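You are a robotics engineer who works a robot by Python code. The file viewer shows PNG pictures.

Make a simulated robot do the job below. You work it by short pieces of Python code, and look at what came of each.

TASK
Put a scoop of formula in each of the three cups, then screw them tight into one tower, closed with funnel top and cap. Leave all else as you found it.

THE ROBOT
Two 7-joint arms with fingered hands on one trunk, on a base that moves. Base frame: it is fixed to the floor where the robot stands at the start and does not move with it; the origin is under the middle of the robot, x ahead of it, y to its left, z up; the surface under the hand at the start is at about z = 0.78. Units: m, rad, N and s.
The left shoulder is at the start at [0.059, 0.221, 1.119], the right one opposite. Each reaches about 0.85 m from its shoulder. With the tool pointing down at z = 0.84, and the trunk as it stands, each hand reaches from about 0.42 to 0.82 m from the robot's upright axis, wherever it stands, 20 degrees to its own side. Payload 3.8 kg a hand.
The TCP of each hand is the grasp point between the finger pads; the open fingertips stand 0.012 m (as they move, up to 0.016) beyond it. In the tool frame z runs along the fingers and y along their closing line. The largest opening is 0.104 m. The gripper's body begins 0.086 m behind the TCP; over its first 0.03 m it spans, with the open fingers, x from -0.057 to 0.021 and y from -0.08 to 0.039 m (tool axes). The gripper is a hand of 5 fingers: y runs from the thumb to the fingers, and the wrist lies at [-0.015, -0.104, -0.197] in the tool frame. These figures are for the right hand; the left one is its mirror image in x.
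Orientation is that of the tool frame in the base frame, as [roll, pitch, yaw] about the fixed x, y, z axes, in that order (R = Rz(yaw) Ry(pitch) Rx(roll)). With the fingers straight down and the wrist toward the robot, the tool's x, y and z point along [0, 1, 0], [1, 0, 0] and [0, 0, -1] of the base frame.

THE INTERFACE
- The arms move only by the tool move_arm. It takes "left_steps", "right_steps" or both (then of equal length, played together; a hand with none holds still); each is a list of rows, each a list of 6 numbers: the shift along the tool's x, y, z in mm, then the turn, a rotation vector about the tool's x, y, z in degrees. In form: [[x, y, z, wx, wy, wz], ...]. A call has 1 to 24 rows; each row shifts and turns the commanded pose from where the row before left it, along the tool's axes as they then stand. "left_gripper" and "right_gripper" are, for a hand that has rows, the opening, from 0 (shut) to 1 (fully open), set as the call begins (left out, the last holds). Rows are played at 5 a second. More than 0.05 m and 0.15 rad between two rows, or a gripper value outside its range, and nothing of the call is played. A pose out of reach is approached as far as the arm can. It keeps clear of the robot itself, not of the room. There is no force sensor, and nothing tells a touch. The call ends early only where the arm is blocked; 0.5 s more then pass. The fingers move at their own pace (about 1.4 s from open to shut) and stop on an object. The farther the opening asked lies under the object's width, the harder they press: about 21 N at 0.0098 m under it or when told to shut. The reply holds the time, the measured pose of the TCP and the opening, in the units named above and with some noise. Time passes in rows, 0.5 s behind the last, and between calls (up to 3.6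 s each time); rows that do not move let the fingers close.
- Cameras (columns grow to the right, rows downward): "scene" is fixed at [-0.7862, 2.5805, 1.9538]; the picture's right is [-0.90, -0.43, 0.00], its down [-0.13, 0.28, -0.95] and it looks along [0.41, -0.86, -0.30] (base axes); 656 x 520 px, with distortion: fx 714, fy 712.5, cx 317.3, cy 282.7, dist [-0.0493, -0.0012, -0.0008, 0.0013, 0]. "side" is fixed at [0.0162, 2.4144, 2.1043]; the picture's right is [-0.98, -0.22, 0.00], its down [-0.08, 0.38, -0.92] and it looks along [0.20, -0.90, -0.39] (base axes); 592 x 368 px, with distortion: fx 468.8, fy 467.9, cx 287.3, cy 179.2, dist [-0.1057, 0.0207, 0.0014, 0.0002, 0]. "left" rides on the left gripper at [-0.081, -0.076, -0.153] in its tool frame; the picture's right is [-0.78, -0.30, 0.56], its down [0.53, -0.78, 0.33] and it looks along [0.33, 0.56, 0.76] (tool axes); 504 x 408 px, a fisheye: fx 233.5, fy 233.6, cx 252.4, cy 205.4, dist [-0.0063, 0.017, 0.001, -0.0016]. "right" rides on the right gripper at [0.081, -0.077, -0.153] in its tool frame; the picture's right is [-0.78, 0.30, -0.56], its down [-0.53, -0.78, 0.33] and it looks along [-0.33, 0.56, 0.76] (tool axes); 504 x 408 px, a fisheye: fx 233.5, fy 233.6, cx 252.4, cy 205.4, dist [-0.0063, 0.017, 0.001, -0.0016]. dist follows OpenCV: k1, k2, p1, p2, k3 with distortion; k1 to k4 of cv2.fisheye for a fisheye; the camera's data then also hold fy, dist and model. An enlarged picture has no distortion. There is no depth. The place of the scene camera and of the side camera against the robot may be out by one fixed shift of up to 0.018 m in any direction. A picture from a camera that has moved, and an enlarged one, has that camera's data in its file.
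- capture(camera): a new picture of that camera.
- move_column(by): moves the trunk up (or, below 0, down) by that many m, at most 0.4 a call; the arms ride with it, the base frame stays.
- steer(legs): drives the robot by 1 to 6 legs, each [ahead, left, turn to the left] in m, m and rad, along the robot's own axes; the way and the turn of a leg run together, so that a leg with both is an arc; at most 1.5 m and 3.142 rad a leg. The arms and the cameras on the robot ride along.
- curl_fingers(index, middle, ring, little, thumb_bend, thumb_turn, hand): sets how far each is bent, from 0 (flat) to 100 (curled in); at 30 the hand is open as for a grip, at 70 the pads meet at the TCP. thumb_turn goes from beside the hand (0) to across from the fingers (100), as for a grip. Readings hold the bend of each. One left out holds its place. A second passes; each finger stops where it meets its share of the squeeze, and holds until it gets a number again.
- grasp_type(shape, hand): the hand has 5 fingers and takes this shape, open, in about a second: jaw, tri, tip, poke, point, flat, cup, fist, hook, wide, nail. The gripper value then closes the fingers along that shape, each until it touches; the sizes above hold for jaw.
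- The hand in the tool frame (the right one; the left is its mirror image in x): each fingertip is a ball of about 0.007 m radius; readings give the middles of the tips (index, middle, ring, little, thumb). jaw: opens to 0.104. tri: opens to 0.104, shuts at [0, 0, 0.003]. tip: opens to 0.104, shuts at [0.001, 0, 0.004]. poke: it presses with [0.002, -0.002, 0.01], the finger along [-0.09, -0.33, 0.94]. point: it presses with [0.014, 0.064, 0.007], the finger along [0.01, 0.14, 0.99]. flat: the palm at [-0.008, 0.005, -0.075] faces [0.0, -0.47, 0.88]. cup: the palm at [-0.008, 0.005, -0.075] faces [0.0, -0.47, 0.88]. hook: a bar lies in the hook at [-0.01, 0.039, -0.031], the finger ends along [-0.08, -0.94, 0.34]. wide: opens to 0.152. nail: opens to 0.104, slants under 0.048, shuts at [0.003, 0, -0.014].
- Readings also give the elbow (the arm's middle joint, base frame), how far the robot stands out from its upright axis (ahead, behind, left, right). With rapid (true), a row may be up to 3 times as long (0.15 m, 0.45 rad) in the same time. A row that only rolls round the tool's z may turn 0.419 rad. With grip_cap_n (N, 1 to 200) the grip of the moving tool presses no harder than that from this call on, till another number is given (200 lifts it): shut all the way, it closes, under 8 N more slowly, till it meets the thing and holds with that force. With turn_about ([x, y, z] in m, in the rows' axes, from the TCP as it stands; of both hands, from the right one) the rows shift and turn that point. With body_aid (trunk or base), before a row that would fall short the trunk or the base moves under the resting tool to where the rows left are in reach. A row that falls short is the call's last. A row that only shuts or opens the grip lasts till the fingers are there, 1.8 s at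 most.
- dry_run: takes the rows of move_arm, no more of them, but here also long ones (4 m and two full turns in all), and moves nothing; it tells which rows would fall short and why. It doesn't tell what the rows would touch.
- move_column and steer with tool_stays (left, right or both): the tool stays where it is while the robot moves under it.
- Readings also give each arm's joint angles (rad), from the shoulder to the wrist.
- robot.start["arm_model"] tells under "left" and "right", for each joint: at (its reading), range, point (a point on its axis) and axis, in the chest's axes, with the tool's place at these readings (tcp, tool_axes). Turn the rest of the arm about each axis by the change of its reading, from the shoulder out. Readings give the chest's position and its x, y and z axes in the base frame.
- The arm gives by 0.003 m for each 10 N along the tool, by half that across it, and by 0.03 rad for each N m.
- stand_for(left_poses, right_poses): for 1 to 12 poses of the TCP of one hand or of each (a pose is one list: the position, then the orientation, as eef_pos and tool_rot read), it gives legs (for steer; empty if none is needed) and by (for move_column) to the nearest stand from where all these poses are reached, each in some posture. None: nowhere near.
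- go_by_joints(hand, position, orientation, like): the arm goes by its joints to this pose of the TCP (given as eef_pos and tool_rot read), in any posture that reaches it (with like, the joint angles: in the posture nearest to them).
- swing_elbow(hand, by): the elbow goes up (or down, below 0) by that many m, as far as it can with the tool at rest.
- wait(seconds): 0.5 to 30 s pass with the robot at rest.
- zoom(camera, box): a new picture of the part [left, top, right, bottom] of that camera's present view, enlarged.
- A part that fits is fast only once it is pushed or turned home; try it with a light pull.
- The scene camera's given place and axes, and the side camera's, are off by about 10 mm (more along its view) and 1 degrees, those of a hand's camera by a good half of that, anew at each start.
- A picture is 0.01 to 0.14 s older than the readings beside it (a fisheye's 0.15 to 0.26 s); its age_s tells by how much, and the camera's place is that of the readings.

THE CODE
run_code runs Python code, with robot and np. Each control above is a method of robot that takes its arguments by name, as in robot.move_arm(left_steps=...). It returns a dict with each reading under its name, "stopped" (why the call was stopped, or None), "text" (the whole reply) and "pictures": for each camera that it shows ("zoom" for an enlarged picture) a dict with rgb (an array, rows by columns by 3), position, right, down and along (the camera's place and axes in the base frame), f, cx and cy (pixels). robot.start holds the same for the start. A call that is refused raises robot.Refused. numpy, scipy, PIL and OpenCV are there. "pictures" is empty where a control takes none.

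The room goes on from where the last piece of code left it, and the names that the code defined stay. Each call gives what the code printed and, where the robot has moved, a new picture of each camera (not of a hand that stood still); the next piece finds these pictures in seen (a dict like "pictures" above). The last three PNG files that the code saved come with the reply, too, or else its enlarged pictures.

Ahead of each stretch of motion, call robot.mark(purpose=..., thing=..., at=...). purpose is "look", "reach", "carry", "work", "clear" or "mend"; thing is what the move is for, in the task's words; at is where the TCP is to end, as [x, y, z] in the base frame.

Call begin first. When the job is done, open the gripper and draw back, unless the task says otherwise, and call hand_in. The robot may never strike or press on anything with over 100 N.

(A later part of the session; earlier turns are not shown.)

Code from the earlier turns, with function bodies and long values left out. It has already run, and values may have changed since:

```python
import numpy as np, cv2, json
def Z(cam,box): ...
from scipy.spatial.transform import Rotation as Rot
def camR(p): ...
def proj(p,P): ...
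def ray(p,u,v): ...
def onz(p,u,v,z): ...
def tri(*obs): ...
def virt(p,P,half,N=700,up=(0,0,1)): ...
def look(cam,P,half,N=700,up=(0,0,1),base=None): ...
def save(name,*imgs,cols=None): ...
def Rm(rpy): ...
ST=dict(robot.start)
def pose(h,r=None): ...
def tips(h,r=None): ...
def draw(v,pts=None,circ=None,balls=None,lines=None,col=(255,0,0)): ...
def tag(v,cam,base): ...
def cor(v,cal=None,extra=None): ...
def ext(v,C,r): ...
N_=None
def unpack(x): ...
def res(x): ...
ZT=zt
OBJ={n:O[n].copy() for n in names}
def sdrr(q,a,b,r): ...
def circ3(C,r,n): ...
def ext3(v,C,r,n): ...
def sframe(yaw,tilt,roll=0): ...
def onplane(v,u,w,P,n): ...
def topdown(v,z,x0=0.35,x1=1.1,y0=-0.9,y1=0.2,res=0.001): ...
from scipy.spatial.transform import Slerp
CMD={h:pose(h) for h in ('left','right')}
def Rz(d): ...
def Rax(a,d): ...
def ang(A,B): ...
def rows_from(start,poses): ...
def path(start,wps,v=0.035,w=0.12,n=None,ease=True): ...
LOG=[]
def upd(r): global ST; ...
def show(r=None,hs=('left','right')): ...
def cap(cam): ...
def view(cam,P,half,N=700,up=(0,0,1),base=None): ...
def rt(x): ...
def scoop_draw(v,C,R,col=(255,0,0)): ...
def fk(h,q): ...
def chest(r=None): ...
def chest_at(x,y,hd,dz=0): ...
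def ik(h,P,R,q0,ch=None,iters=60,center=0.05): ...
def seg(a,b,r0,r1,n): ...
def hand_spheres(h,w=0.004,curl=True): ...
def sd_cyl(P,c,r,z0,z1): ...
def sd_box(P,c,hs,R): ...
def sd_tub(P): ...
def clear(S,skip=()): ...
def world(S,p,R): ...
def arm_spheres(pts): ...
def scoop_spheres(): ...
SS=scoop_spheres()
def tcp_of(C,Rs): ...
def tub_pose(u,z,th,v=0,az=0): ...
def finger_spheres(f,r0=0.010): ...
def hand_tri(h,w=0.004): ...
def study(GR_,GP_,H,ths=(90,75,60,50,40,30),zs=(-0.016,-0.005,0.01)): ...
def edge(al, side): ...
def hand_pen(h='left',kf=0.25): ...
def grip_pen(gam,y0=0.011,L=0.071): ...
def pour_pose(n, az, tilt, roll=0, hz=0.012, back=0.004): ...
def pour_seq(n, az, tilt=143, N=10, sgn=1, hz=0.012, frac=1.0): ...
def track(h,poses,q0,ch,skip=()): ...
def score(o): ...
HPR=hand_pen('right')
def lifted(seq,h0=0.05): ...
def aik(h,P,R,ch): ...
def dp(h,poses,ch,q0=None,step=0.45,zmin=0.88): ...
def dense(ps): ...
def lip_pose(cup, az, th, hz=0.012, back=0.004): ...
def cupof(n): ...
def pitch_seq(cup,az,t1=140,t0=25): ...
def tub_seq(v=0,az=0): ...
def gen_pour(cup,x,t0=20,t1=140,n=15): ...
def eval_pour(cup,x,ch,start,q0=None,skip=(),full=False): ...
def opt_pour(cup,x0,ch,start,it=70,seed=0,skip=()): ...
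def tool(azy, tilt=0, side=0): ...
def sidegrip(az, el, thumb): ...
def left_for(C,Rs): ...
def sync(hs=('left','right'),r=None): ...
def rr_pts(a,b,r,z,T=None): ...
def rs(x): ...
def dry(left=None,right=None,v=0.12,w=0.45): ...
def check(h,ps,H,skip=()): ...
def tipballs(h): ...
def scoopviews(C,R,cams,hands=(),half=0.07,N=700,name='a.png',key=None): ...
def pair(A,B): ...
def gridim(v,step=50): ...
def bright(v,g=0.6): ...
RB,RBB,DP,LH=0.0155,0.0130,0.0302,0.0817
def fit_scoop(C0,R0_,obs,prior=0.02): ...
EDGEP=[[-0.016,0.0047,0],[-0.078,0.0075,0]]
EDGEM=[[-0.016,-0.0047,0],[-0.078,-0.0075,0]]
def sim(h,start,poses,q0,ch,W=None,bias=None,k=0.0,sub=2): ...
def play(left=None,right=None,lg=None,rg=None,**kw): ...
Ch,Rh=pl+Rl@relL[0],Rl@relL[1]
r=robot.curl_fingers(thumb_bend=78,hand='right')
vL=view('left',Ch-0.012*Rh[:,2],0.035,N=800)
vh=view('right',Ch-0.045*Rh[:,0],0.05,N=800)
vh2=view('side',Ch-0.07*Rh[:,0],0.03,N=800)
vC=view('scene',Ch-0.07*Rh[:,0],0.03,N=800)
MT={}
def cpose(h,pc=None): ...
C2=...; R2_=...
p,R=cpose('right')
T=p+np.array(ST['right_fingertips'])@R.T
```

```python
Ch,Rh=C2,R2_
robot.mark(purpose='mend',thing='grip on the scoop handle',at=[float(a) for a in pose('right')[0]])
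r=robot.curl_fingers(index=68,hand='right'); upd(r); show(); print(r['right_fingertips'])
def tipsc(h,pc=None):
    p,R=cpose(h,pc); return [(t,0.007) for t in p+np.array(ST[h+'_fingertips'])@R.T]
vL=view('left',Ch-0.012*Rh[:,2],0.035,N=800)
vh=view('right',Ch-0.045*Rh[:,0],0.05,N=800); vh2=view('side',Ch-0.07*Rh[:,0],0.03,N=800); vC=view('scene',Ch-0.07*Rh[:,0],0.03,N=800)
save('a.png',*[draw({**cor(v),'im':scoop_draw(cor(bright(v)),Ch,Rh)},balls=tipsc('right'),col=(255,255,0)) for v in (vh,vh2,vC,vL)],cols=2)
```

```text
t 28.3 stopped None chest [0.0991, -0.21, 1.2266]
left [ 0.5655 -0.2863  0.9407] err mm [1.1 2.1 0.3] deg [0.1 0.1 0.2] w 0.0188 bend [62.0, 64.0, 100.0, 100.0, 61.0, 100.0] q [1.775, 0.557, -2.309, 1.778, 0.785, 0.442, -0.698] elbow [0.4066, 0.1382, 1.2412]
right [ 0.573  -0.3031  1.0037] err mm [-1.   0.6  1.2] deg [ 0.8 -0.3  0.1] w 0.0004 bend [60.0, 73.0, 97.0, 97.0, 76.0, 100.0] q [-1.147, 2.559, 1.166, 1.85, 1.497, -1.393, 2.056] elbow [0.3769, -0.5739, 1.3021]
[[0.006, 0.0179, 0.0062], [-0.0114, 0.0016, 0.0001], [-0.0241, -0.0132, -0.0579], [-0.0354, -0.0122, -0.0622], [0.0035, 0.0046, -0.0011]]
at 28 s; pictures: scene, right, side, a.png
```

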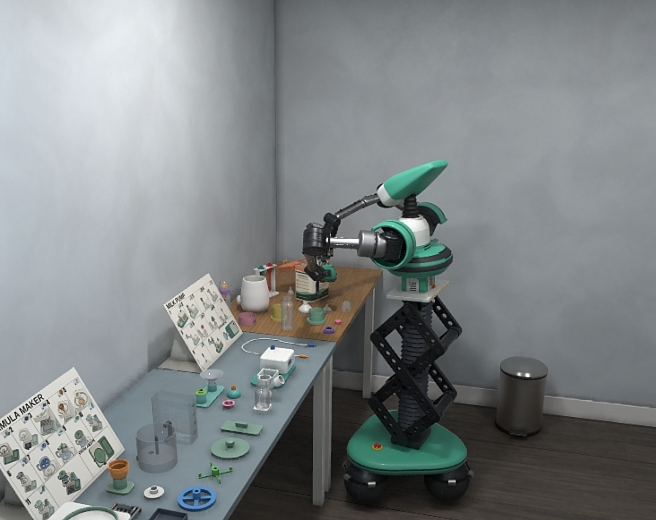

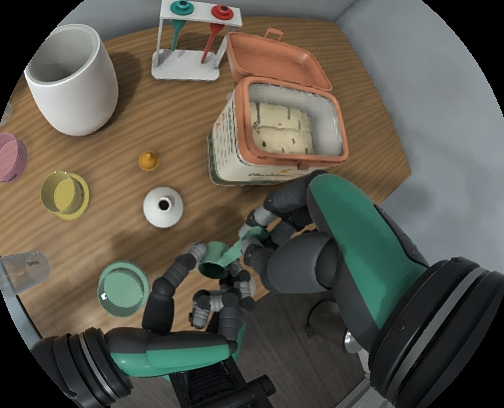

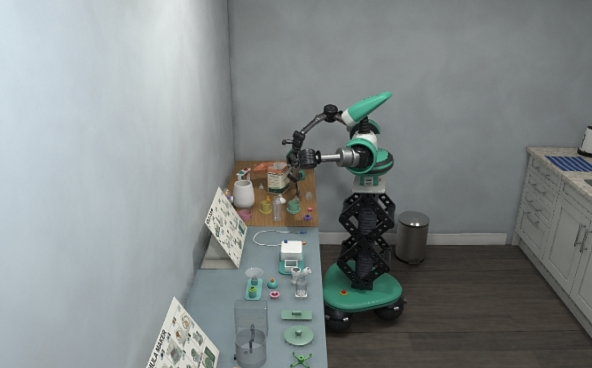

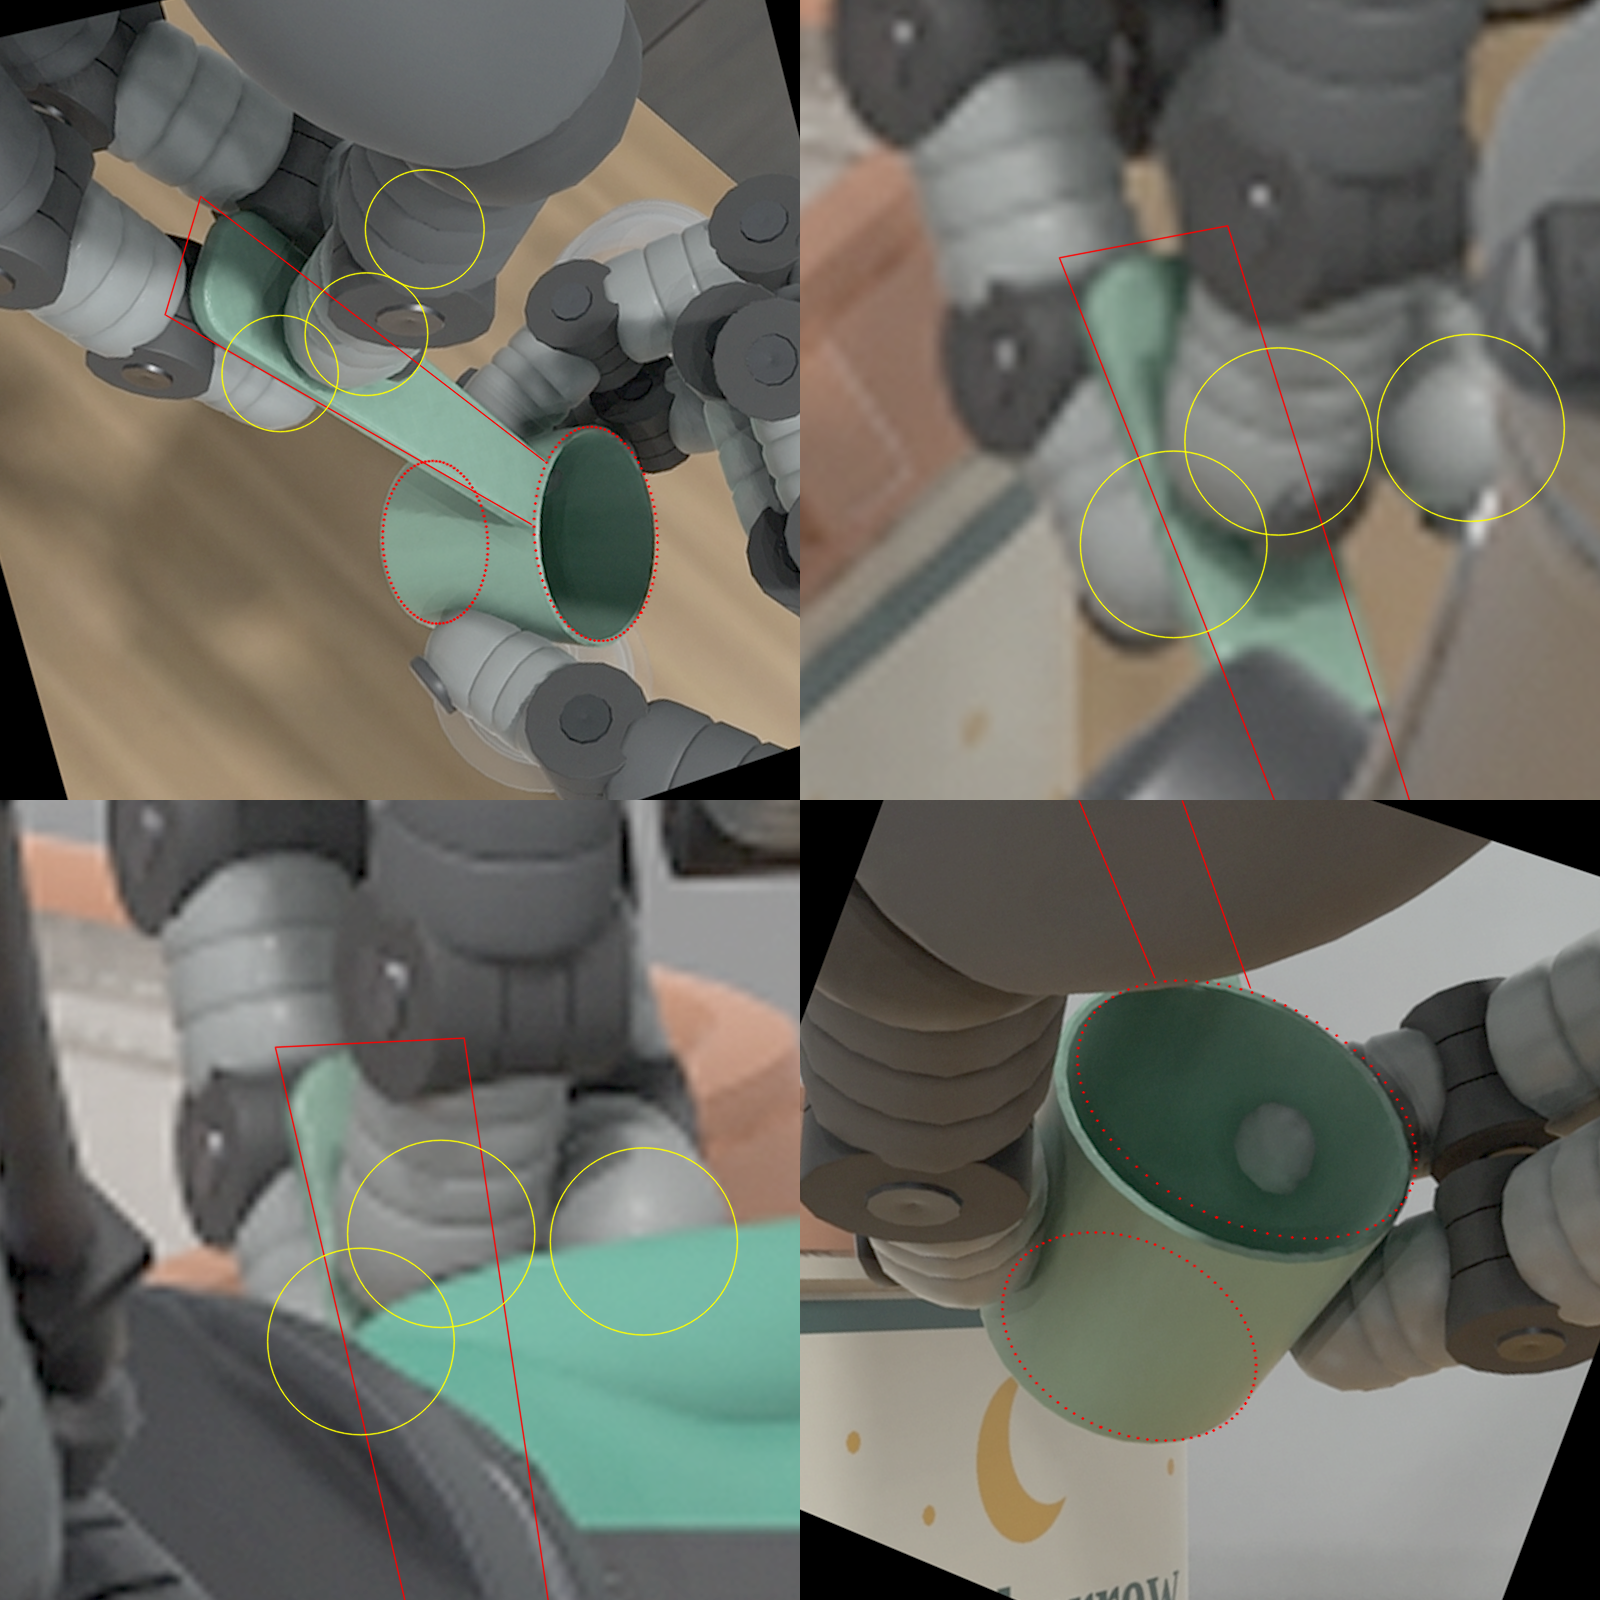

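```python
pl,Rl=CMD['left']
back=(pl-0.06*Rl[:,2],Rl)
robot.mark(purpose='clear',thing='scoop',at=[float(a) for a in back[0]])
r=play(left=[(pl,Rl)]*3+path((pl,Rl),[back],n=4),lg=0.5); show(); print(r['right_fingertips'])
vh=view('right',Ch-0.035*Rh[:,0],0.055,N=800); vL=view('left',Ch-0.025*Rh[:,0],0.06,N=800); vh2=view('side',Ch-0.04*Rh[:,0],0.06,N=800); vC=view('scene',Ch-0.04*Rh[:,0],0.06,N=800)
save('a.png',*[draw({**cor(v),'im':scoop_draw(cor(bright(v)),Ch,Rh)},balls=tipsc('right'),col=(255,255,0)) for v in (vh,vh2,vC,vL)],cols=2)
```

```text
t 31.3 stopped None chest [0.0979, -0.2094, 1.2305]
left [ 0.5283 -0.2469  0.9663] err mm [0.7 0.7 1.8] deg [0.1 0.1 0.2] w 0.0515 bend [49.0, 50.0, 95.0, 96.0, 51.0, 100.0] q [1.854, 0.754, -2.351, 1.988, 0.684, 0.401, -0.675] elbow [0.3737, 0.1907, 1.2575]
right [ 0.5729 -0.3029  1.0034] err mm [-1.1  0.8  0.9] deg [ 0.8 -0.3  0.1] w 0.0 bend [60.0, 73.0, 97.0, 97.0, 77.0, 100.0] q [-1.18, 2.553, 1.189, 1.847, 1.475, -1.405, 2.054] elbow [0.3747, -0.5773, 1.2993]
[[0.0066, 0.0171, 0.006], [-0.0114, 0.0016, 0.0001], [-0.0241, -0.0132, -0.0579], [-0.0354, -0.0122, -0.0622], [0.0023, 0.0058, -0.0025]]
at 31 s; pictures: scene, left, side, a.png
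```

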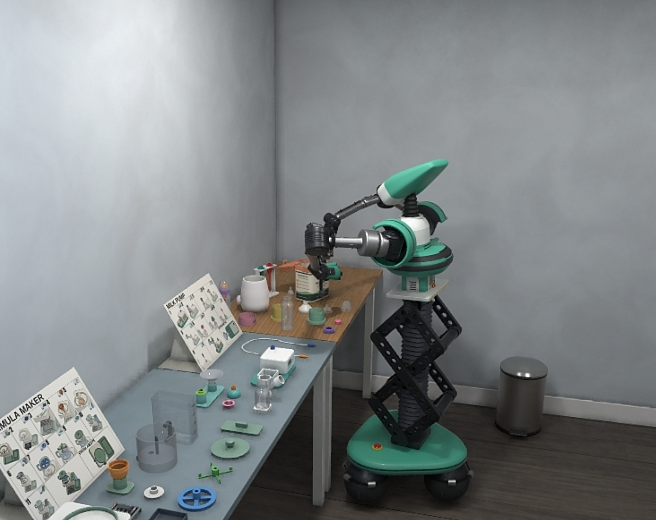

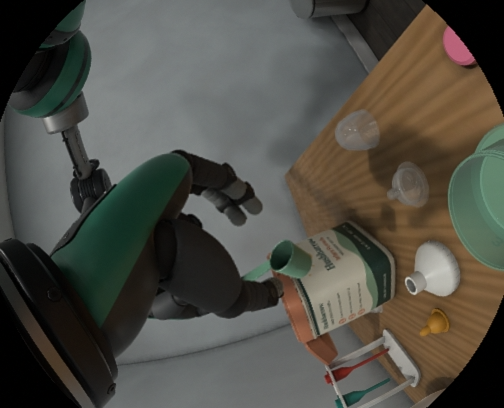

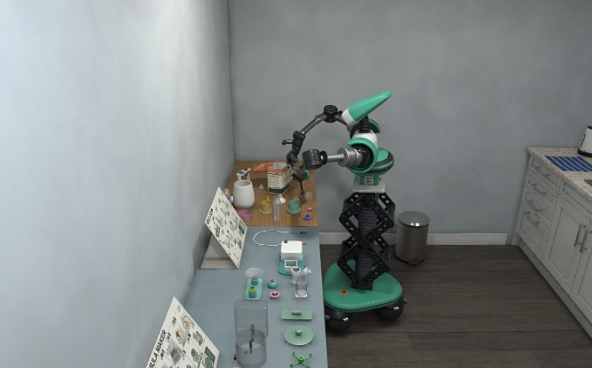

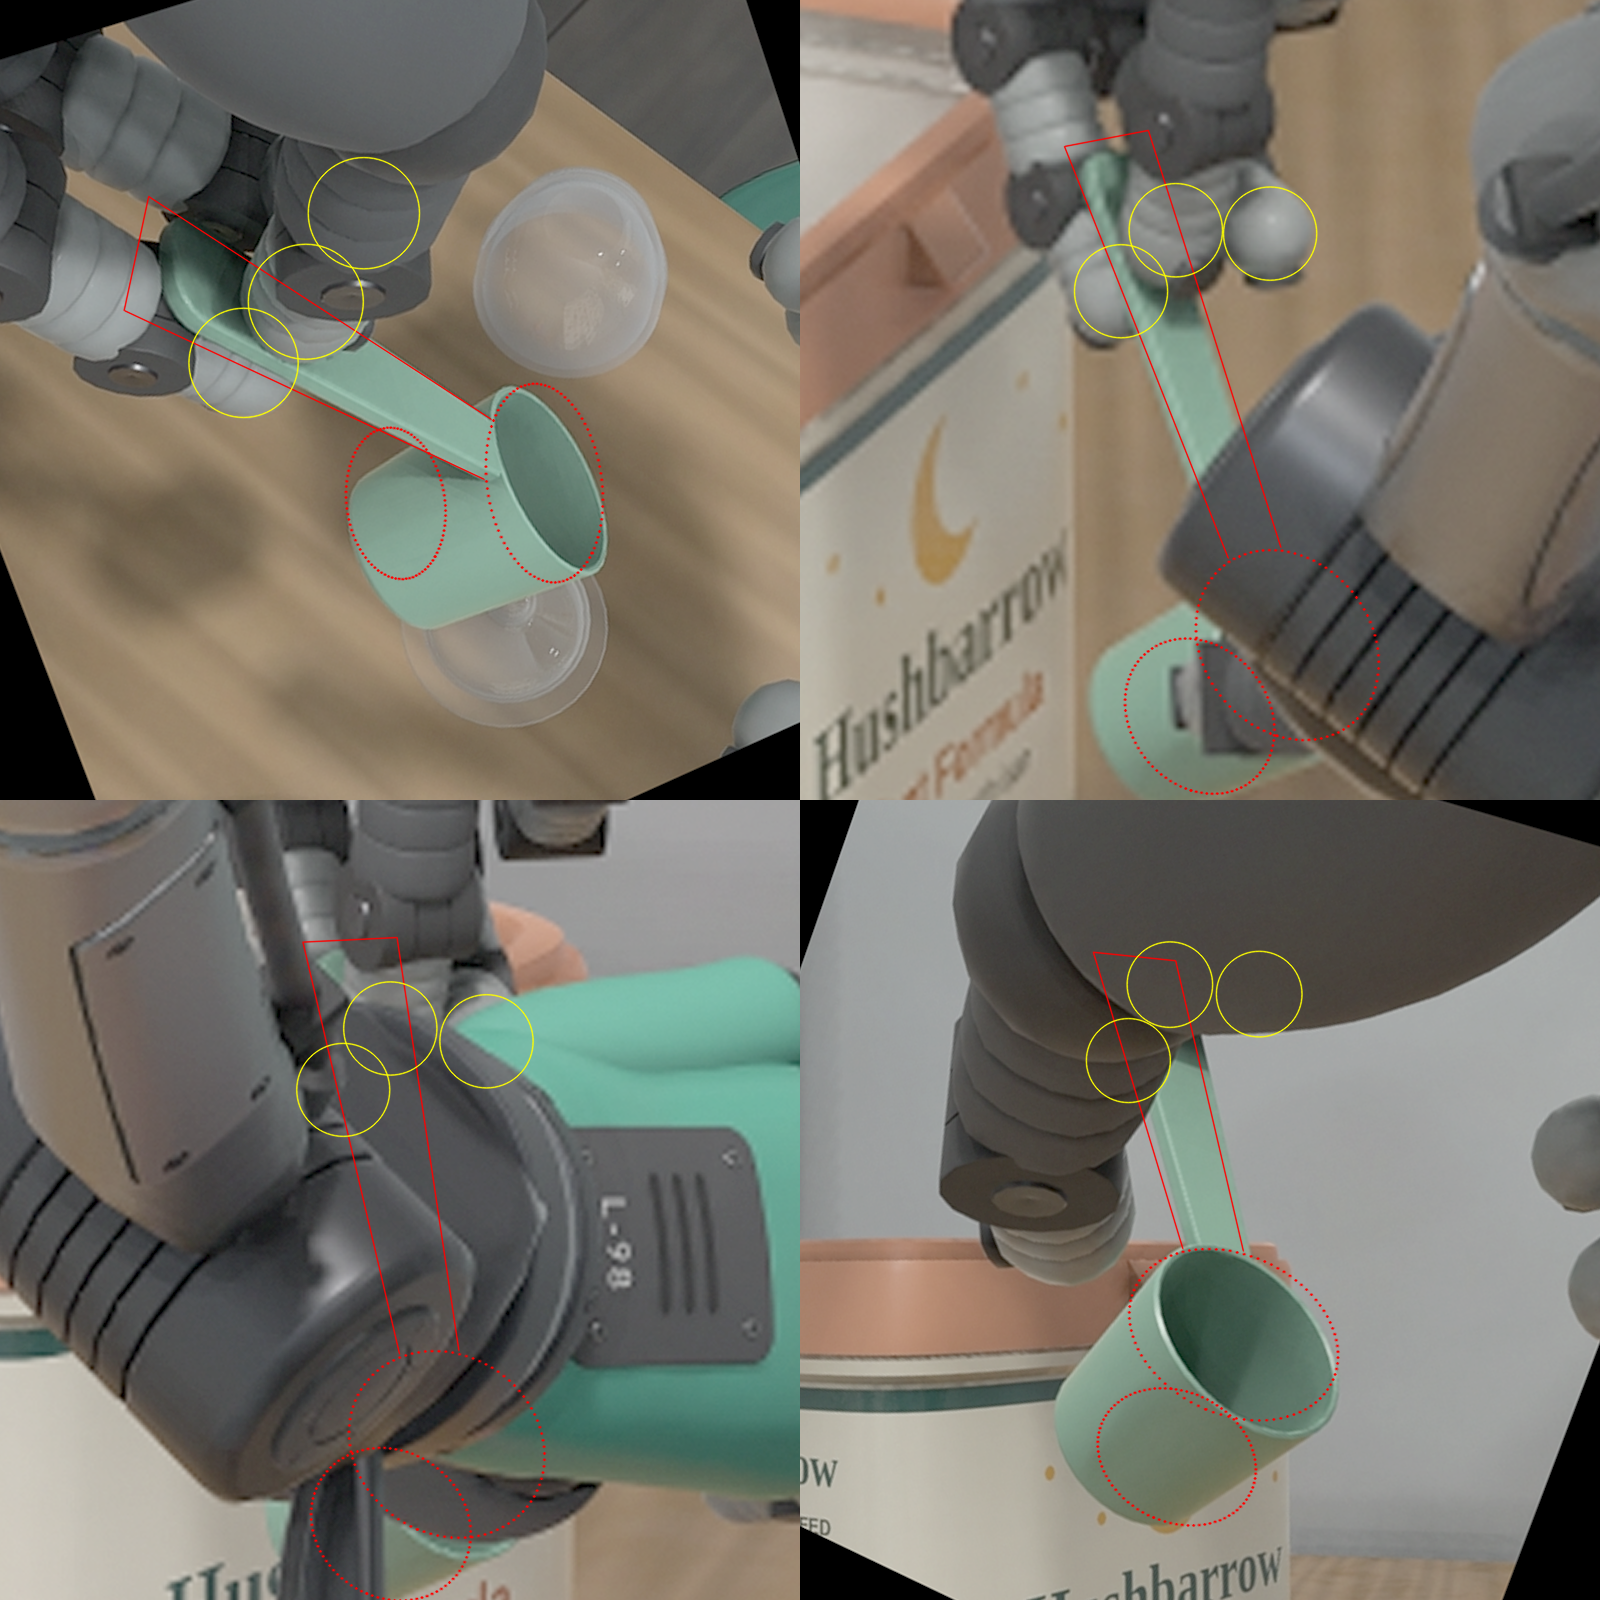

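```python
robot.mark(purpose='mend',thing='grip on the scoop handle',at=[float(a) for a in pose('right')[0]])
r=robot.curl_fingers(thumb_turn=98,hand='right'); upd(r); show(); print(r['right_fingertips'])
vh=view('right',Ch-0.035*Rh[:,0],0.055,N=800); vL=view('left',Ch-0.025*Rh[:,0],0.06,N=800)
save('a.png',*[draw({**cor(v),'im':scoop_draw(cor(bright(v)),Ch,Rh)},balls=tipsc('right'),col=(255,255,0)) for v in (vh,vL)],cols=2)
```

```text
t 32.6 stopped None chest [0.098, -0.2101, 1.2264]
left [ 0.5283 -0.2473  0.966 ] err mm [0.7 0.3 1.5] deg [0.1 0.1 0.2] w 0.0515 bend [49.0, 50.0, 95.0, 96.0, 51.0, 100.0] q [1.869, 0.754, -2.354, 1.995, 0.684, 0.401, -0.668] elbow [0.3734, 0.1903, 1.2554]
right [ 0.5742 -0.3031  1.002 ] err mm [ 0.2  0.6 -0.5] deg [ 0.8 -0.3  0.1] w 0.0 bend [62.0, 73.0, 97.0, 97.0, 76.0, 100.0] q [-1.141, 2.56, 1.159, 1.854, 1.503, -1.388, 2.056] elbow [0.3744, -0.5714, 1.3073]
[[0.0072, 0.0148, 0.0065], [-0.0114, 0.0016, 0.0001], [-0.0241, -0.0132, -0.0579], [-0.0354, -0.0122, -0.0622], [0.0011, 0.0053, -0.0019]]
at 33 s; pictures: scene, side, a.png
```

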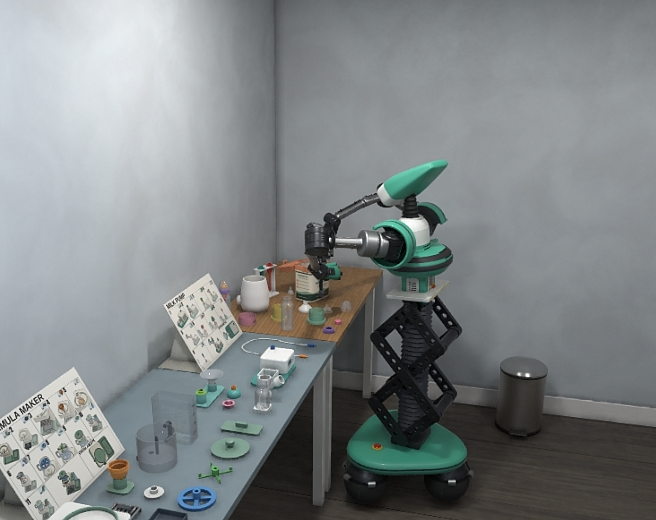

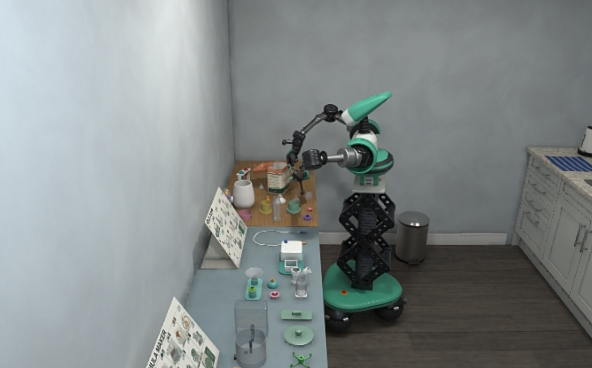

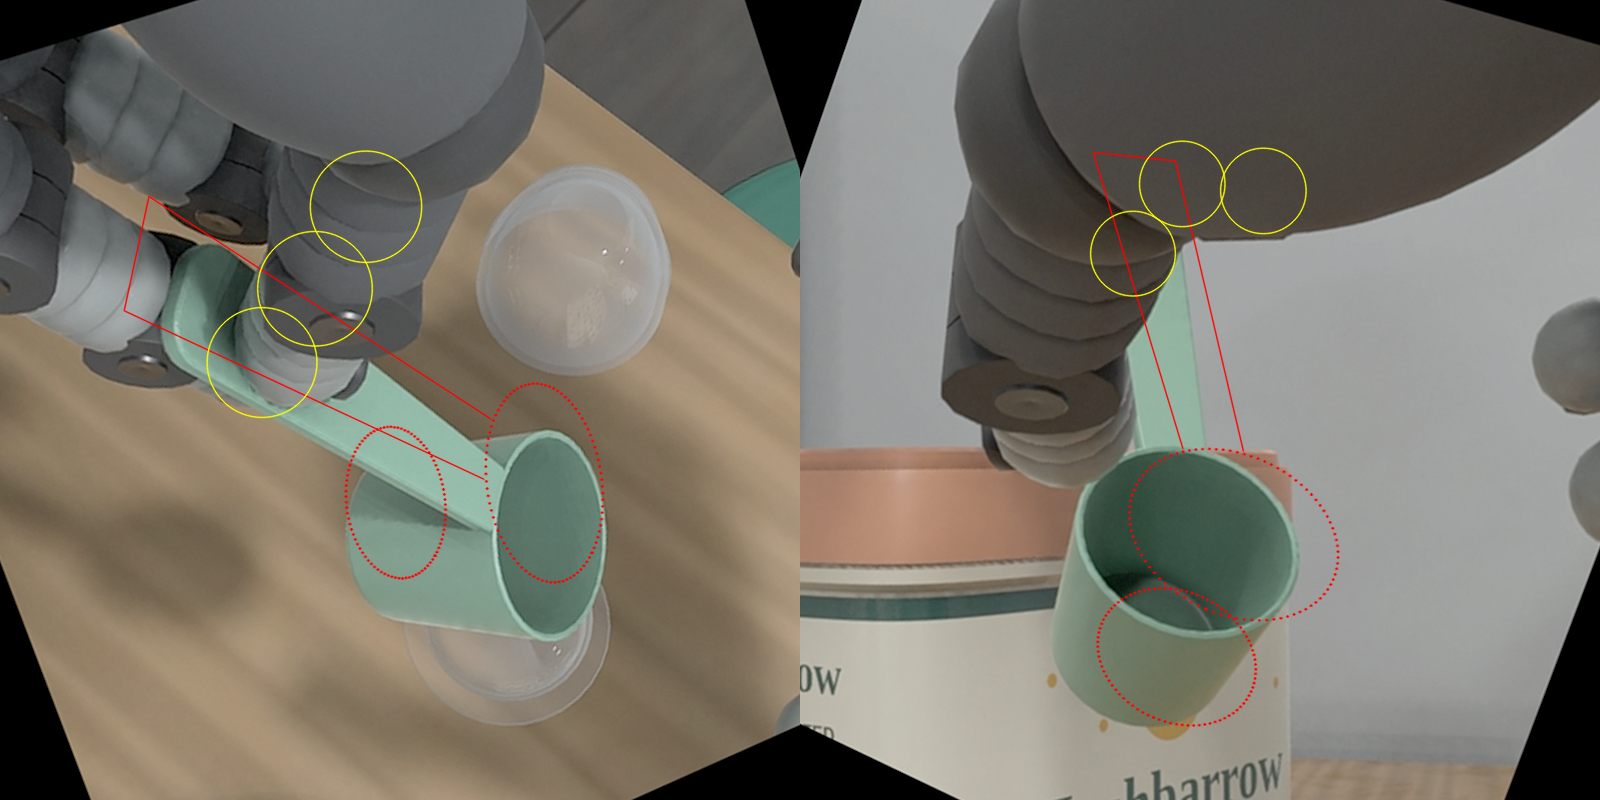

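```python
def gripviews(name='a.png',C=None,R=None,cams=('right','left','side','scene')):
    C=Ch if C is None else C; R=Rh if R is None else R
    vs_=[view(c,C-0.035*R[:,0],0.06,N=700) for c in cams]
    save(name,*[draw({**cor(v),'im':scoop_draw(cor(bright(v)),C,R)},balls=tipsc('right'),col=(255,255,0)) for v in vs_],cols=2); return vs_
gripviews('a.png',cams=('side','scene'))
r=robot.wait(seconds=0.5); upd(r); print(r['t'],r['right_bend'],r['right_fingertips'])
VG=gripviews('b.png')
```

```text
33.1 [62.0, 73.0, 97.0, 97.0, 74.0, 100.0] [[0.0073, 0.0138, 0.0062], [-0.0106, -0.0003, -0.0016], [-0.0241, -0.0132, -0.0579], [-0.0354, -0.0122, -0.0622], [0.0017, 0.004, -0.0017]]
at 33 s; pictures: scene, side, a.png, b.png
```

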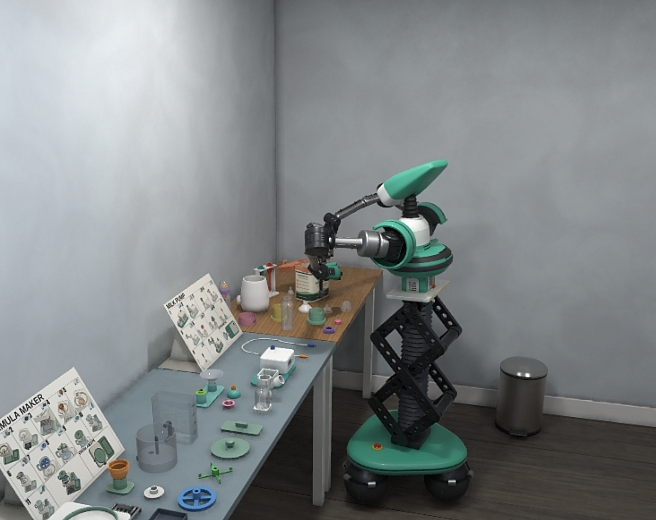

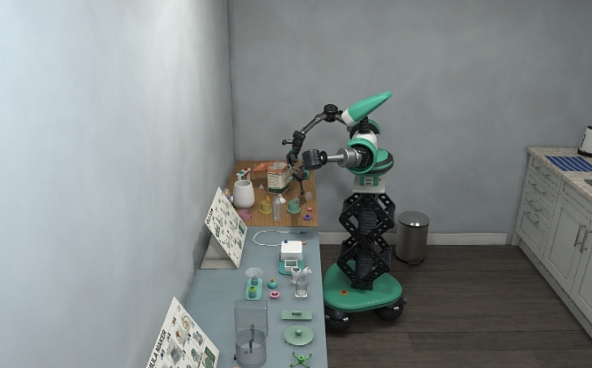

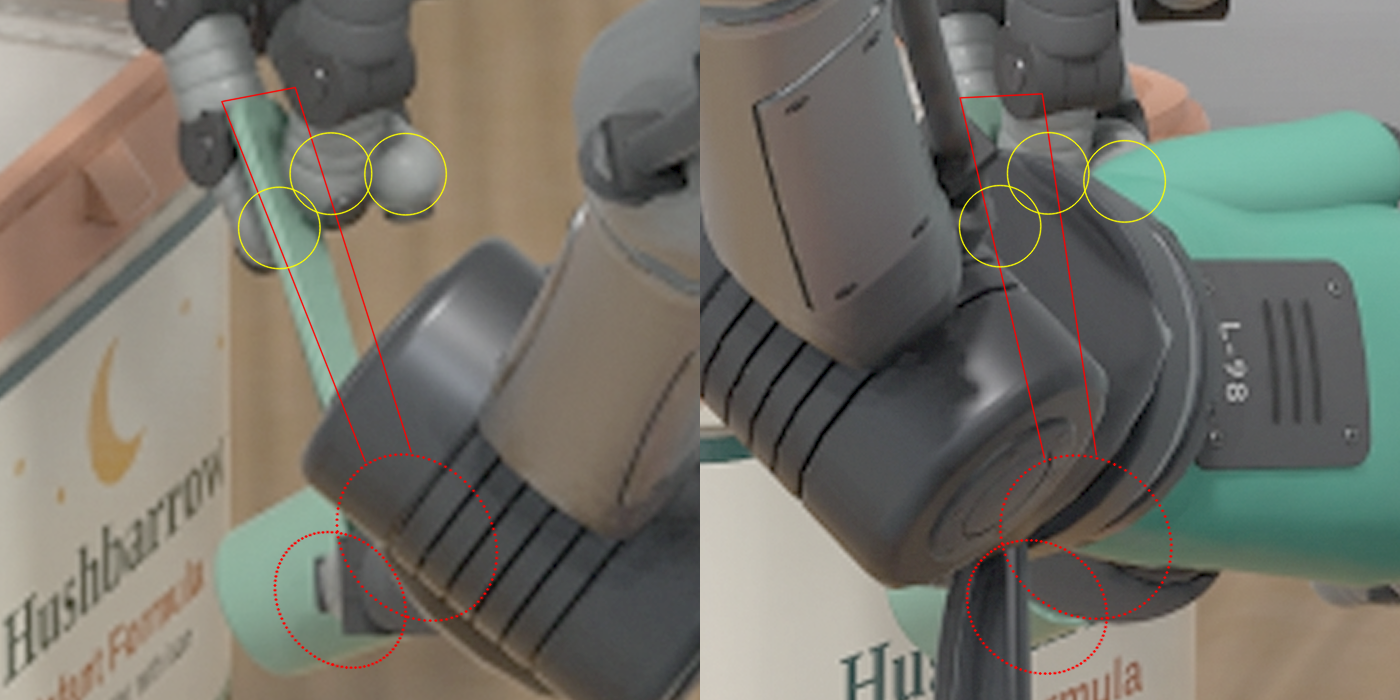

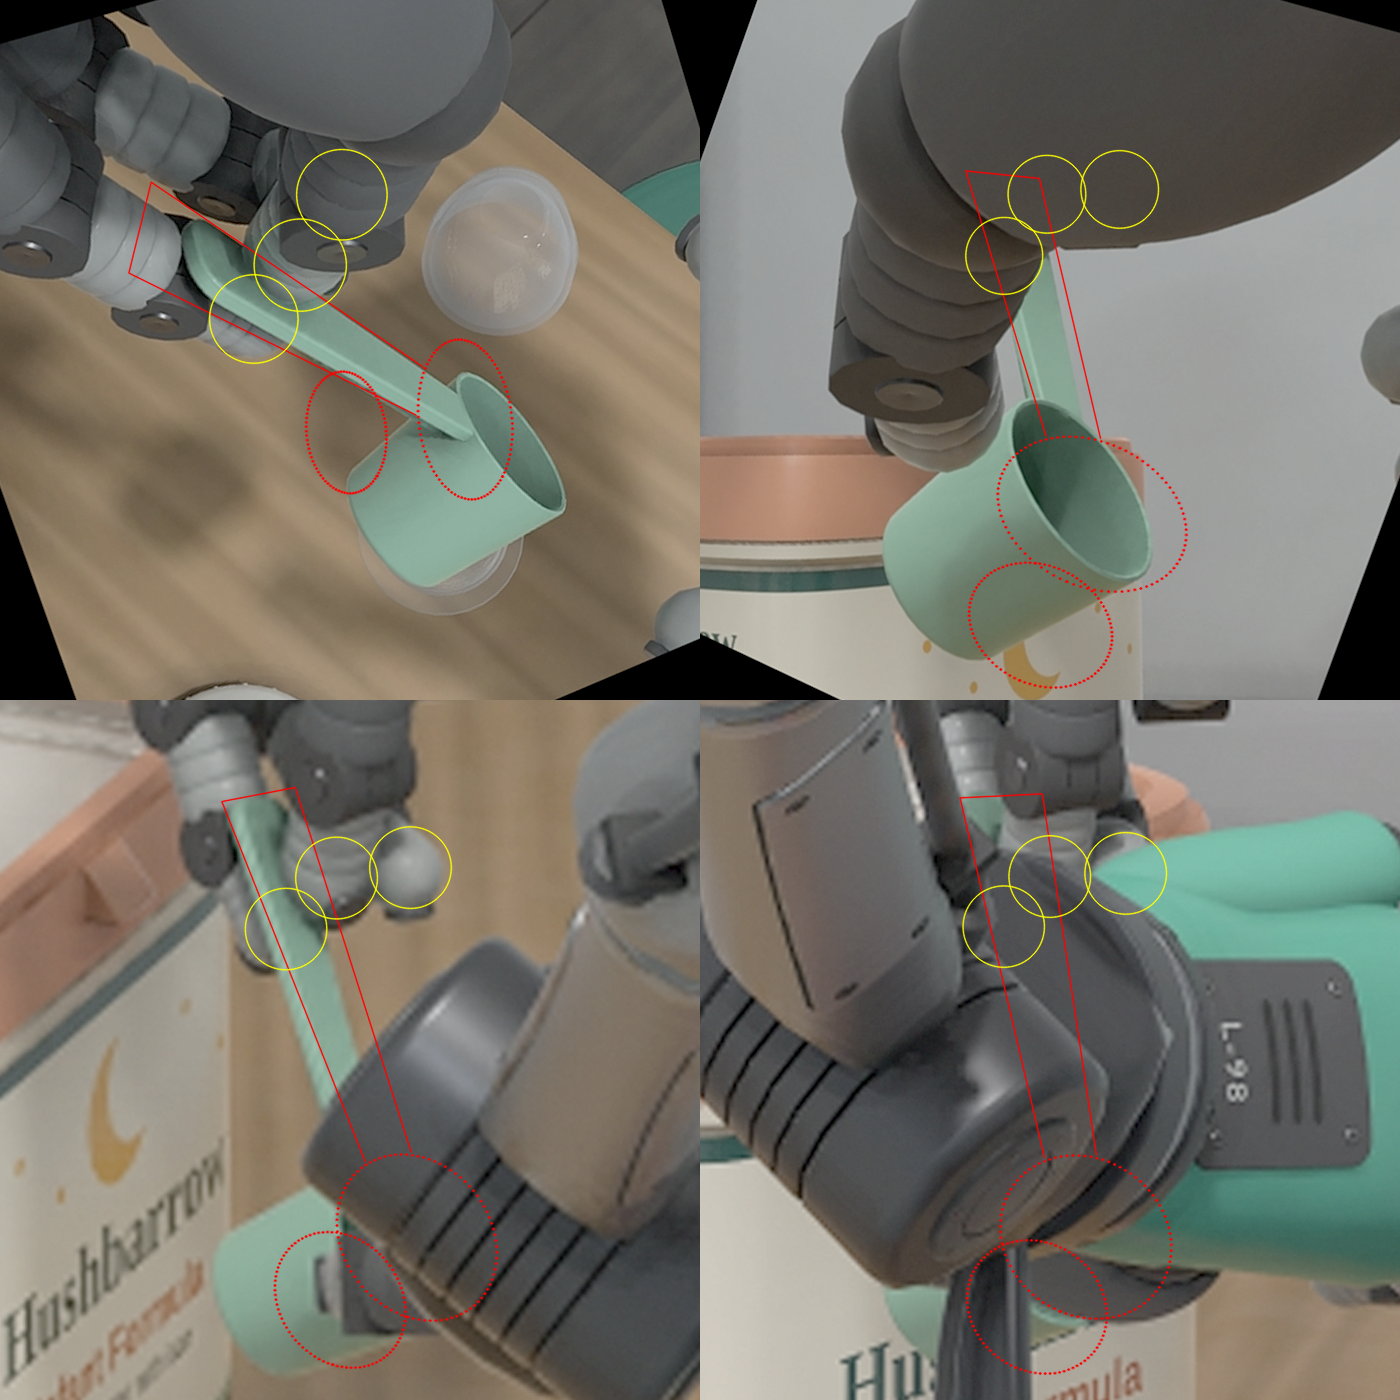

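```python
vh,vL,vh2,vC=VG
C2,R2_=fit_scoop(Ch,Rh@Rax([1,0,0],-25),[(vh,'rim',[456,567,372,516],0.0005),(vh,'bot',[346,N_,N_,587],0.0005),(vh,'line',(EDGEM,[(215,280),(470,433)]),0.0005),(vh,'line',(EDGEP,[(345,315),(457,392)]),0.0005),(vh,'end',[190,245],0.001),
 (vL,'rim',[310,453,398,584],0.0007),(vL,'bot',[183,N_,N_,660],0.0007),(vh2,'bot',[213,N_,N_,675],0.001)])
print(C2-Ch,np.degrees(Rot.from_matrix(Rh.T@R2_).as_rotvec()))
p,R=cpose('right'); T=p+np.array(ST['right_fingertips'])@R.T; print((T-C2)@R2_)
pl,Rl=CMD['left']; pl0=pl+0.06*Rl[:,2]
print('bowl middle in the old left frame: before',Rl.T@(Ch-0.015*Rh[:,2]-pl0),'now',Rl.T@(C2-0.015*R2_[:,2]-pl0)); print(Rl.T@Rh,Rl.T@R2_)
```

```text
res [ 0.4 -1.   1.  -0.4 -0.5  0.5 -0.5  0.6 -0.2 -0.6  0.9 -1.1  0.   0.1  0.1 -1.2 -0.5  0.5  3.4  0.2]
[-0.0027  0.0094  0.0039] [-31.2301  -0.0278  -2.2748]
[[-0.061   0.0026 -0.0076]
 [-0.0633  0.0093  0.0154]
 [-0.1108  0.0025  0.0502]
 [-0.1154  0.0117  0.0568]
 [-0.0648  0.0009  0.0055]]
bowl middle in the old left frame: before [ 0.0005 -0.0006  0.0029] now [ 0.0016 -0.0126 -0.0092]
[[-0.9581 -0.022   0.2856]
 [-0.0058  0.9983  0.0574]
 [-0.2864  0.0533 -0.9566]] [[-0.9534 -0.2031  0.2231]
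 [-0.0427  0.823   0.5665]
 [-0.2987  0.5305 -0.7933]]
at 33 s; pictures: none, as the robot has not moved
```

```python
Ch,Rh=C2,R2_
park=(np.array([0.56,0.09,1.06]),tool(-55))
pl,Rl=CMD['left']
mid=(np.array([0.50,-0.13,1.03]),Slerp([0,1],Rot.from_matrix([Rl,park[1]]))(0.35).as_matrix())
lp=path(CMD['left'],[mid,park],v=0.04,w=0.13)
HLo=hand_tri('left',0.052); print(check('left',lp,HLo),min(pair(world(HLo,*a),np.r_[world(HPR,*pose('right')),world(SS,Ch,Rh)]) for a in lp))
o=sim('left',None,lp,ST['left_joint angles'],chest()); print(o[::3]); r=dry(left=lp)
```

```text
((0.1127, 'bottle'), 0, 16) 0.03689151846585888
[[ 1.9024  0.7916 -2.3703  2.0385  0.6989  0.3783 -0.6416  0.3645  0.1986  1.2609  0.    ]
 [ 2.24    1.0491 -2.5628  2.2878  0.49    0.2279 -0.1106  0.2935  0.252   1.2938  0.    ]
 [ 2.3719  1.4259 -2.5085  2.3745 -0.9927  0.3757  1.6278  0.209   0.2952  1.246   0.    ]
 [ 2.5667  1.6061 -2.5319  2.3157 -1.2082  0.7014  2.1311  0.1724  0.302   1.2146  0.    ]
 [ 2.602   1.5708 -2.4776  2.1254 -1.1866  0.9219  2.3992  0.1786  0.3014  1.2255  0.    ]
 [ 2.5833  1.4296 -2.4853  1.8988 -1.0899  1.0119  2.5081  0.2024  0.2955  1.2579  0.    ]]
every row is in reach
left fingertips at the last pose, as now bent (base frame): [[0.572, 0.059, 1.057], [0.586, 0.069, 1.058], [0.576, 0.111, 1.117], [0.586, 0.119, 1.124], [0.541, 0.119, 1.059]]
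at 33 s; pictures: scene, side
```

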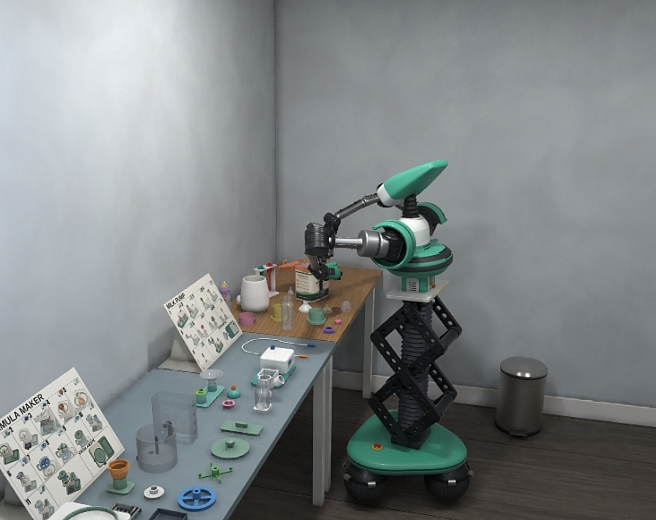

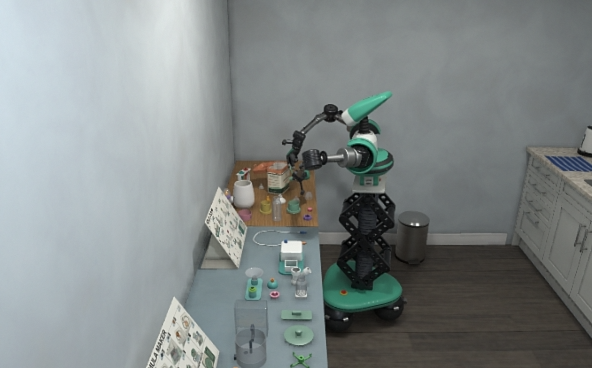

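```python
ch=chest()
def sols(h,p,R,n=3,ch=None):
    Q,m=aik(h,p,R,ch or chest()); o=np.argsort(-m.min(1)); out=[]
    for key in [(a,b) for a in (0,1) for b in (0,1)]:
        sel=[i for i in o if (Q[i,1]>np.pi/2)==key[0] and (Q[i,5]>0)==key[1]]
        if sel: out.append(np.r_[Q[sel[0]],m[sel[0]].min(),len(sel)])
    return np.array(out)
pk=np.array([OBJ['pink'][0],OBJ['pink'][1],ZT+0.015]); gs=np.array([OBJ['green'][0],OBJ['green'][1],ZT+0.015])
HLw=hand_tri('left',0.10)
for az in (-50,-60,-70,-80):
    print('pink',az,[clear(world(HLw,pk,sidegrip(az,el,-1)),skip=('pink','table')) for el in (35,42)]); print(np.round(sols('left',pk,sidegrip(az,38,-1)),2))
for az in (-40,-55,-70,-85):
    print('spot',az,[clear(world(HLw,gs,sidegrip(az,el,-1)),skip=('green','table')) for el in (35,42)]); print(np.round(sols('left',gs,sidegrip(az,38,-1)),2))
print('park',np.round(sols('left',*park),2))
```

```text
pink -50 [(0.015, 'bottle'), (0.0056, 'bottle')]
[[ 0.54  0.24 -0.18  0.97  0.5  -0.37  0.91  0.3   0.07  0.98  0.62 70.  ]
 [ 0.53  0.14  0.    0.97 -2.63  0.41 -2.45  0.3   0.05  0.98  0.23 36.  ]]
pink -60 [(0.0137, 'poster'), (0.016, 'poster')]
[[ 0.72  0.48 -0.7   0.83  1.35 -0.24  0.51  0.33  0.12  1.03  0.48 71.  ]
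 [ 1.27  0.57 -2.07  0.83  1.75  0.21  1.21  0.38  0.14  1.12  0.48 49.  ]]
pink -70 [(0.0099, 'poster'), (0.0147, 'poster')]
[[ 1.28  0.    2.33  0.57 -0.57 -0.81 -0.93  0.41  0.03  1.1   0.22 68.  ]
 [ 0.87 -0.    0.84  0.57 -2.57  0.81  2.72  0.37  0.03  1.04  0.22 62.  ]]
pink -80 [(0.0035, 'poster'), (0.0073, 'med')]
Traceback (most recent call last):
  File "code59", line 12, in <module>
    print('pink',az,[clear(world(HLw,pk,sidegrip(az,el,-1)),skip=('pink','table')) for el in (35,42)]); print(np.round(sols('left',pk,sidegrip(az,38,-1)),2))
                                                                                                                       ~~~~^^^^^^^^^^^^^^^^^^^^^^^^^^^^^^
  File "code59", line 4, in sols
    Q,m=aik(h,p,R,ch or chest()); o=np.argsort(-m.min(1)); out=[]
    ^^^
TypeError: cannot unpack non-iterable NoneType object
at 33 s; pictures: none, as the robot has not moved
```

```python
def sols(h,p,R,n=3,ch=None):
    a=aik(h,p,R,ch or chest())
    if a is None or len(a[0])==0: return np.zeros((0,12))
    Q,m=a; o=np.argsort(-m.min(1)); out=[]
    for key in [(a,b) for a in (0,1) for b in (0,1)]:
        sel=[i for i in o if (Q[i,1]>np.pi/2)==key[0] and (Q[i,5]>0)==key[1]]
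        if sel: out.append(np.r_[Q[sel[0]],m[sel[0]].min(),len(sel)])
    return np.array(out)
for az in (-40,-55,-70,-85):
    print('spot',az,[clear(world(HLw,gs,sidegrip(az,el,-1)),skip=('green','table')) for el in (35,42)]); print(np.round(sols('left',gs,sidegrip(az,38,-1)),2))
qL=np.array(ST['left_joint angles'])
for park in [(np.array([0.60,0.08,1.04]),tool(-50)),(np.array([0.64,0.10,1.03]),tool(-35)),(np.array([0.62,0.10,1.02]),tool(-30,0,25))]:
    print('park',np.round(sols('left',*park),2)); 
    for mp in ([0.53,-0.13,1.02],[0.58,-0.13,1.04]):
      for f in (0.35,0.6):
        mid=(np.array(mp),Slerp([0,1],Rot.from_matrix([Rl,park[1]]))(f).as_matrix()); lp=path(CMD['left'],[mid,park],v=0.04,w=0.13)
        print('   ',mp,f,np.round(sim('left',None,lp,qL,ch)[-1],2),round(min(pair(world(HLo,*a),np.r_[world(HPR,*pose('right')),world(SS,Ch,Rh)]) for a in lp),3))
```

```text
spot -40 [(0.0038, 'purple'), (0.0153, 'purple')]
[[-0.22  0.27 -0.6   1.93 -0.84 -0.85  2.23  0.09  0.07  0.94  0.58 37.  ]
 [-0.25  0.22 -0.55  1.93  2.3   0.81 -0.96  0.08  0.06  0.94  0.57 33.  ]]
spot -55 [(0.009, 'purple'), (0.0219, 'purple')]
[[-0.25  0.34 -0.48  1.96 -0.49 -0.59  1.87  0.08  0.1   0.95  0.55 35.  ]
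 [ 0.12  0.71 -0.95  1.96  2.56  0.82 -0.69  0.18  0.18  0.99  0.31 31.  ]]
spot -70 [(0.0162, 'purple'), (0.0247, 'cap')]
[[-0.24  0.34 -0.34  1.93  0.23 -0.46  1.1   0.09  0.1   0.95  0.58 34.  ]
 [ 1.11  0.88 -2.03  1.93  2.55  0.79 -0.06  0.32  0.21  1.11  0.31 29.  ]]
spot -85 [(0.0221, 'cap'), (0.0221, 'cap')]
[[-0.16  0.35 -0.25  1.84  0.88 -0.59  0.41  0.11  0.1   0.95  0.67 36.  ]
 [ 1.14  0.94 -2.    1.84  2.32  0.44  0.04  0.31  0.23  1.12  0.55 30.  ]]
park [[ 1.    1.3  -0.8   1.8   1.72 -1.16 -0.46  0.24  0.28  1.18  0.71 32.  ]
 [ 2.19  1.33 -2.16  1.8  -1.14  0.92  2.6   0.24  0.29  1.26  0.4  32.  ]
 [-0.56  1.94  0.49  1.8   2.21 -0.78 -0.65  0.24  0.28  1.3   0.59 10.  ]
 [-0.5   1.99  0.39  1.8  -0.85  0.74  2.45  0.24  0.27  1.32  0.55 15.  ]]
    [0.53, -0.13, 1.02] 0.35 [ 2.52  1.24 -2.56  1.8  -0.99  0.81  2.53  0.24  0.28  1.29  0.  ] 0.035
    [0.53, -0.13, 1.02] 0.6 [ 2.49  1.25 -2.53  1.8   2.13 -0.82 -0.61  0.24  0.28  1.29  0.  ] 0.027
    [0.58, -0.13, 1.04] 0.35 [ 2.51  1.24 -2.56  1.8  -0.99  0.81  2.53  0.24  0.28  1.29  0.  ] 0.036
    [0.58, -0.13, 1.04] 0.6 [ 2.52  1.24 -2.56  1.8  -0.99  0.81  2.53  0.24  0.28  1.29  0.  ] 0.027
park [[ 1.23  1.28 -1.08  1.72  1.6  -1.05 -0.21  0.25  0.28  1.19  0.8  43.  ]
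 [ 0.62  0.58  0.07  1.72 -2.21  1.71  2.72  0.3   0.17  1.03  0.28 43.  ]
 [-0.59  2.06  0.42  1.72  2.17 -0.62 -0.4   0.26  0.26  1.32  0.5  11.  ]
 [-0.52  2.17  0.28  1.72 -0.77  0.55  2.63  0.27  0.24  1.35  0.38 15.  ]]
    [0.53, -0.13, 1.02] 0.35 [ 2.39  1.19 -2.48  1.72 -1.15  0.72  2.83  0.26  0.27  1.29  0.  ] 0.035
    [0.53, -0.13, 1.02] 0.6 [ 1.57  1.31 -1.49  1.72  1.69 -0.96 -0.22  0.25  0.28  1.22  0.  ] 0.027
    [0.58, -0.13, 1.04] 0.35 [ 2.45  1.16 -2.56  1.72 -1.1   0.69  2.81  0.26  0.27  1.3   0.  ] 0.035
    [0.58, -0.13, 1.04] 0.6 [ 1.93  1.3  -1.9   1.72  1.78 -0.88 -0.24  0.25  0.28  1.25  0.  ] 0.027
park [[ 1.77  1.38 -1.77  2.1   0.97 -0.97  0.27  0.23  0.29  1.23  0.42 35.  ]
 [ 0.37  0.61  0.01  2.1  -2.6   1.57  2.78  0.25  0.18  1.    0.23 17.  ]
 [-0.43  2.1   0.26  2.1   1.04 -0.63  0.57  0.25  0.26  1.35  0.42 14.  ]
 [-0.43  2.1   0.26  2.1  -2.1   0.63 -2.57  0.25  0.26  1.35  0.42 14.  ]]
    [0.53, -0.13, 1.02] 0.35 [ 1.63  1.38 -1.62  2.1   0.96 -0.99  0.26  0.23  0.29  1.22  0.  ] 0.035
    [0.53, -0.13, 1.02] 0.6 [ 0.96  1.34 -0.9   2.1   0.92 -1.09  0.17  0.23  0.29  1.18  0.  ] 0.027
    [0.58, -0.13, 1.04] 0.35 [ 1.97  1.37 -1.98  2.1   0.98 -0.94  0.3   0.23  0.29  1.24  0.  ] 0.035
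    [0.58, -0.13, 1.04] 0.6 [ 1.16  1.37 -1.12  2.1   0.93 -1.05  0.2   0.23  0.29  1.2   0.  ] 0.028
at 33 s; pictures: none, as the robot has not moved
```

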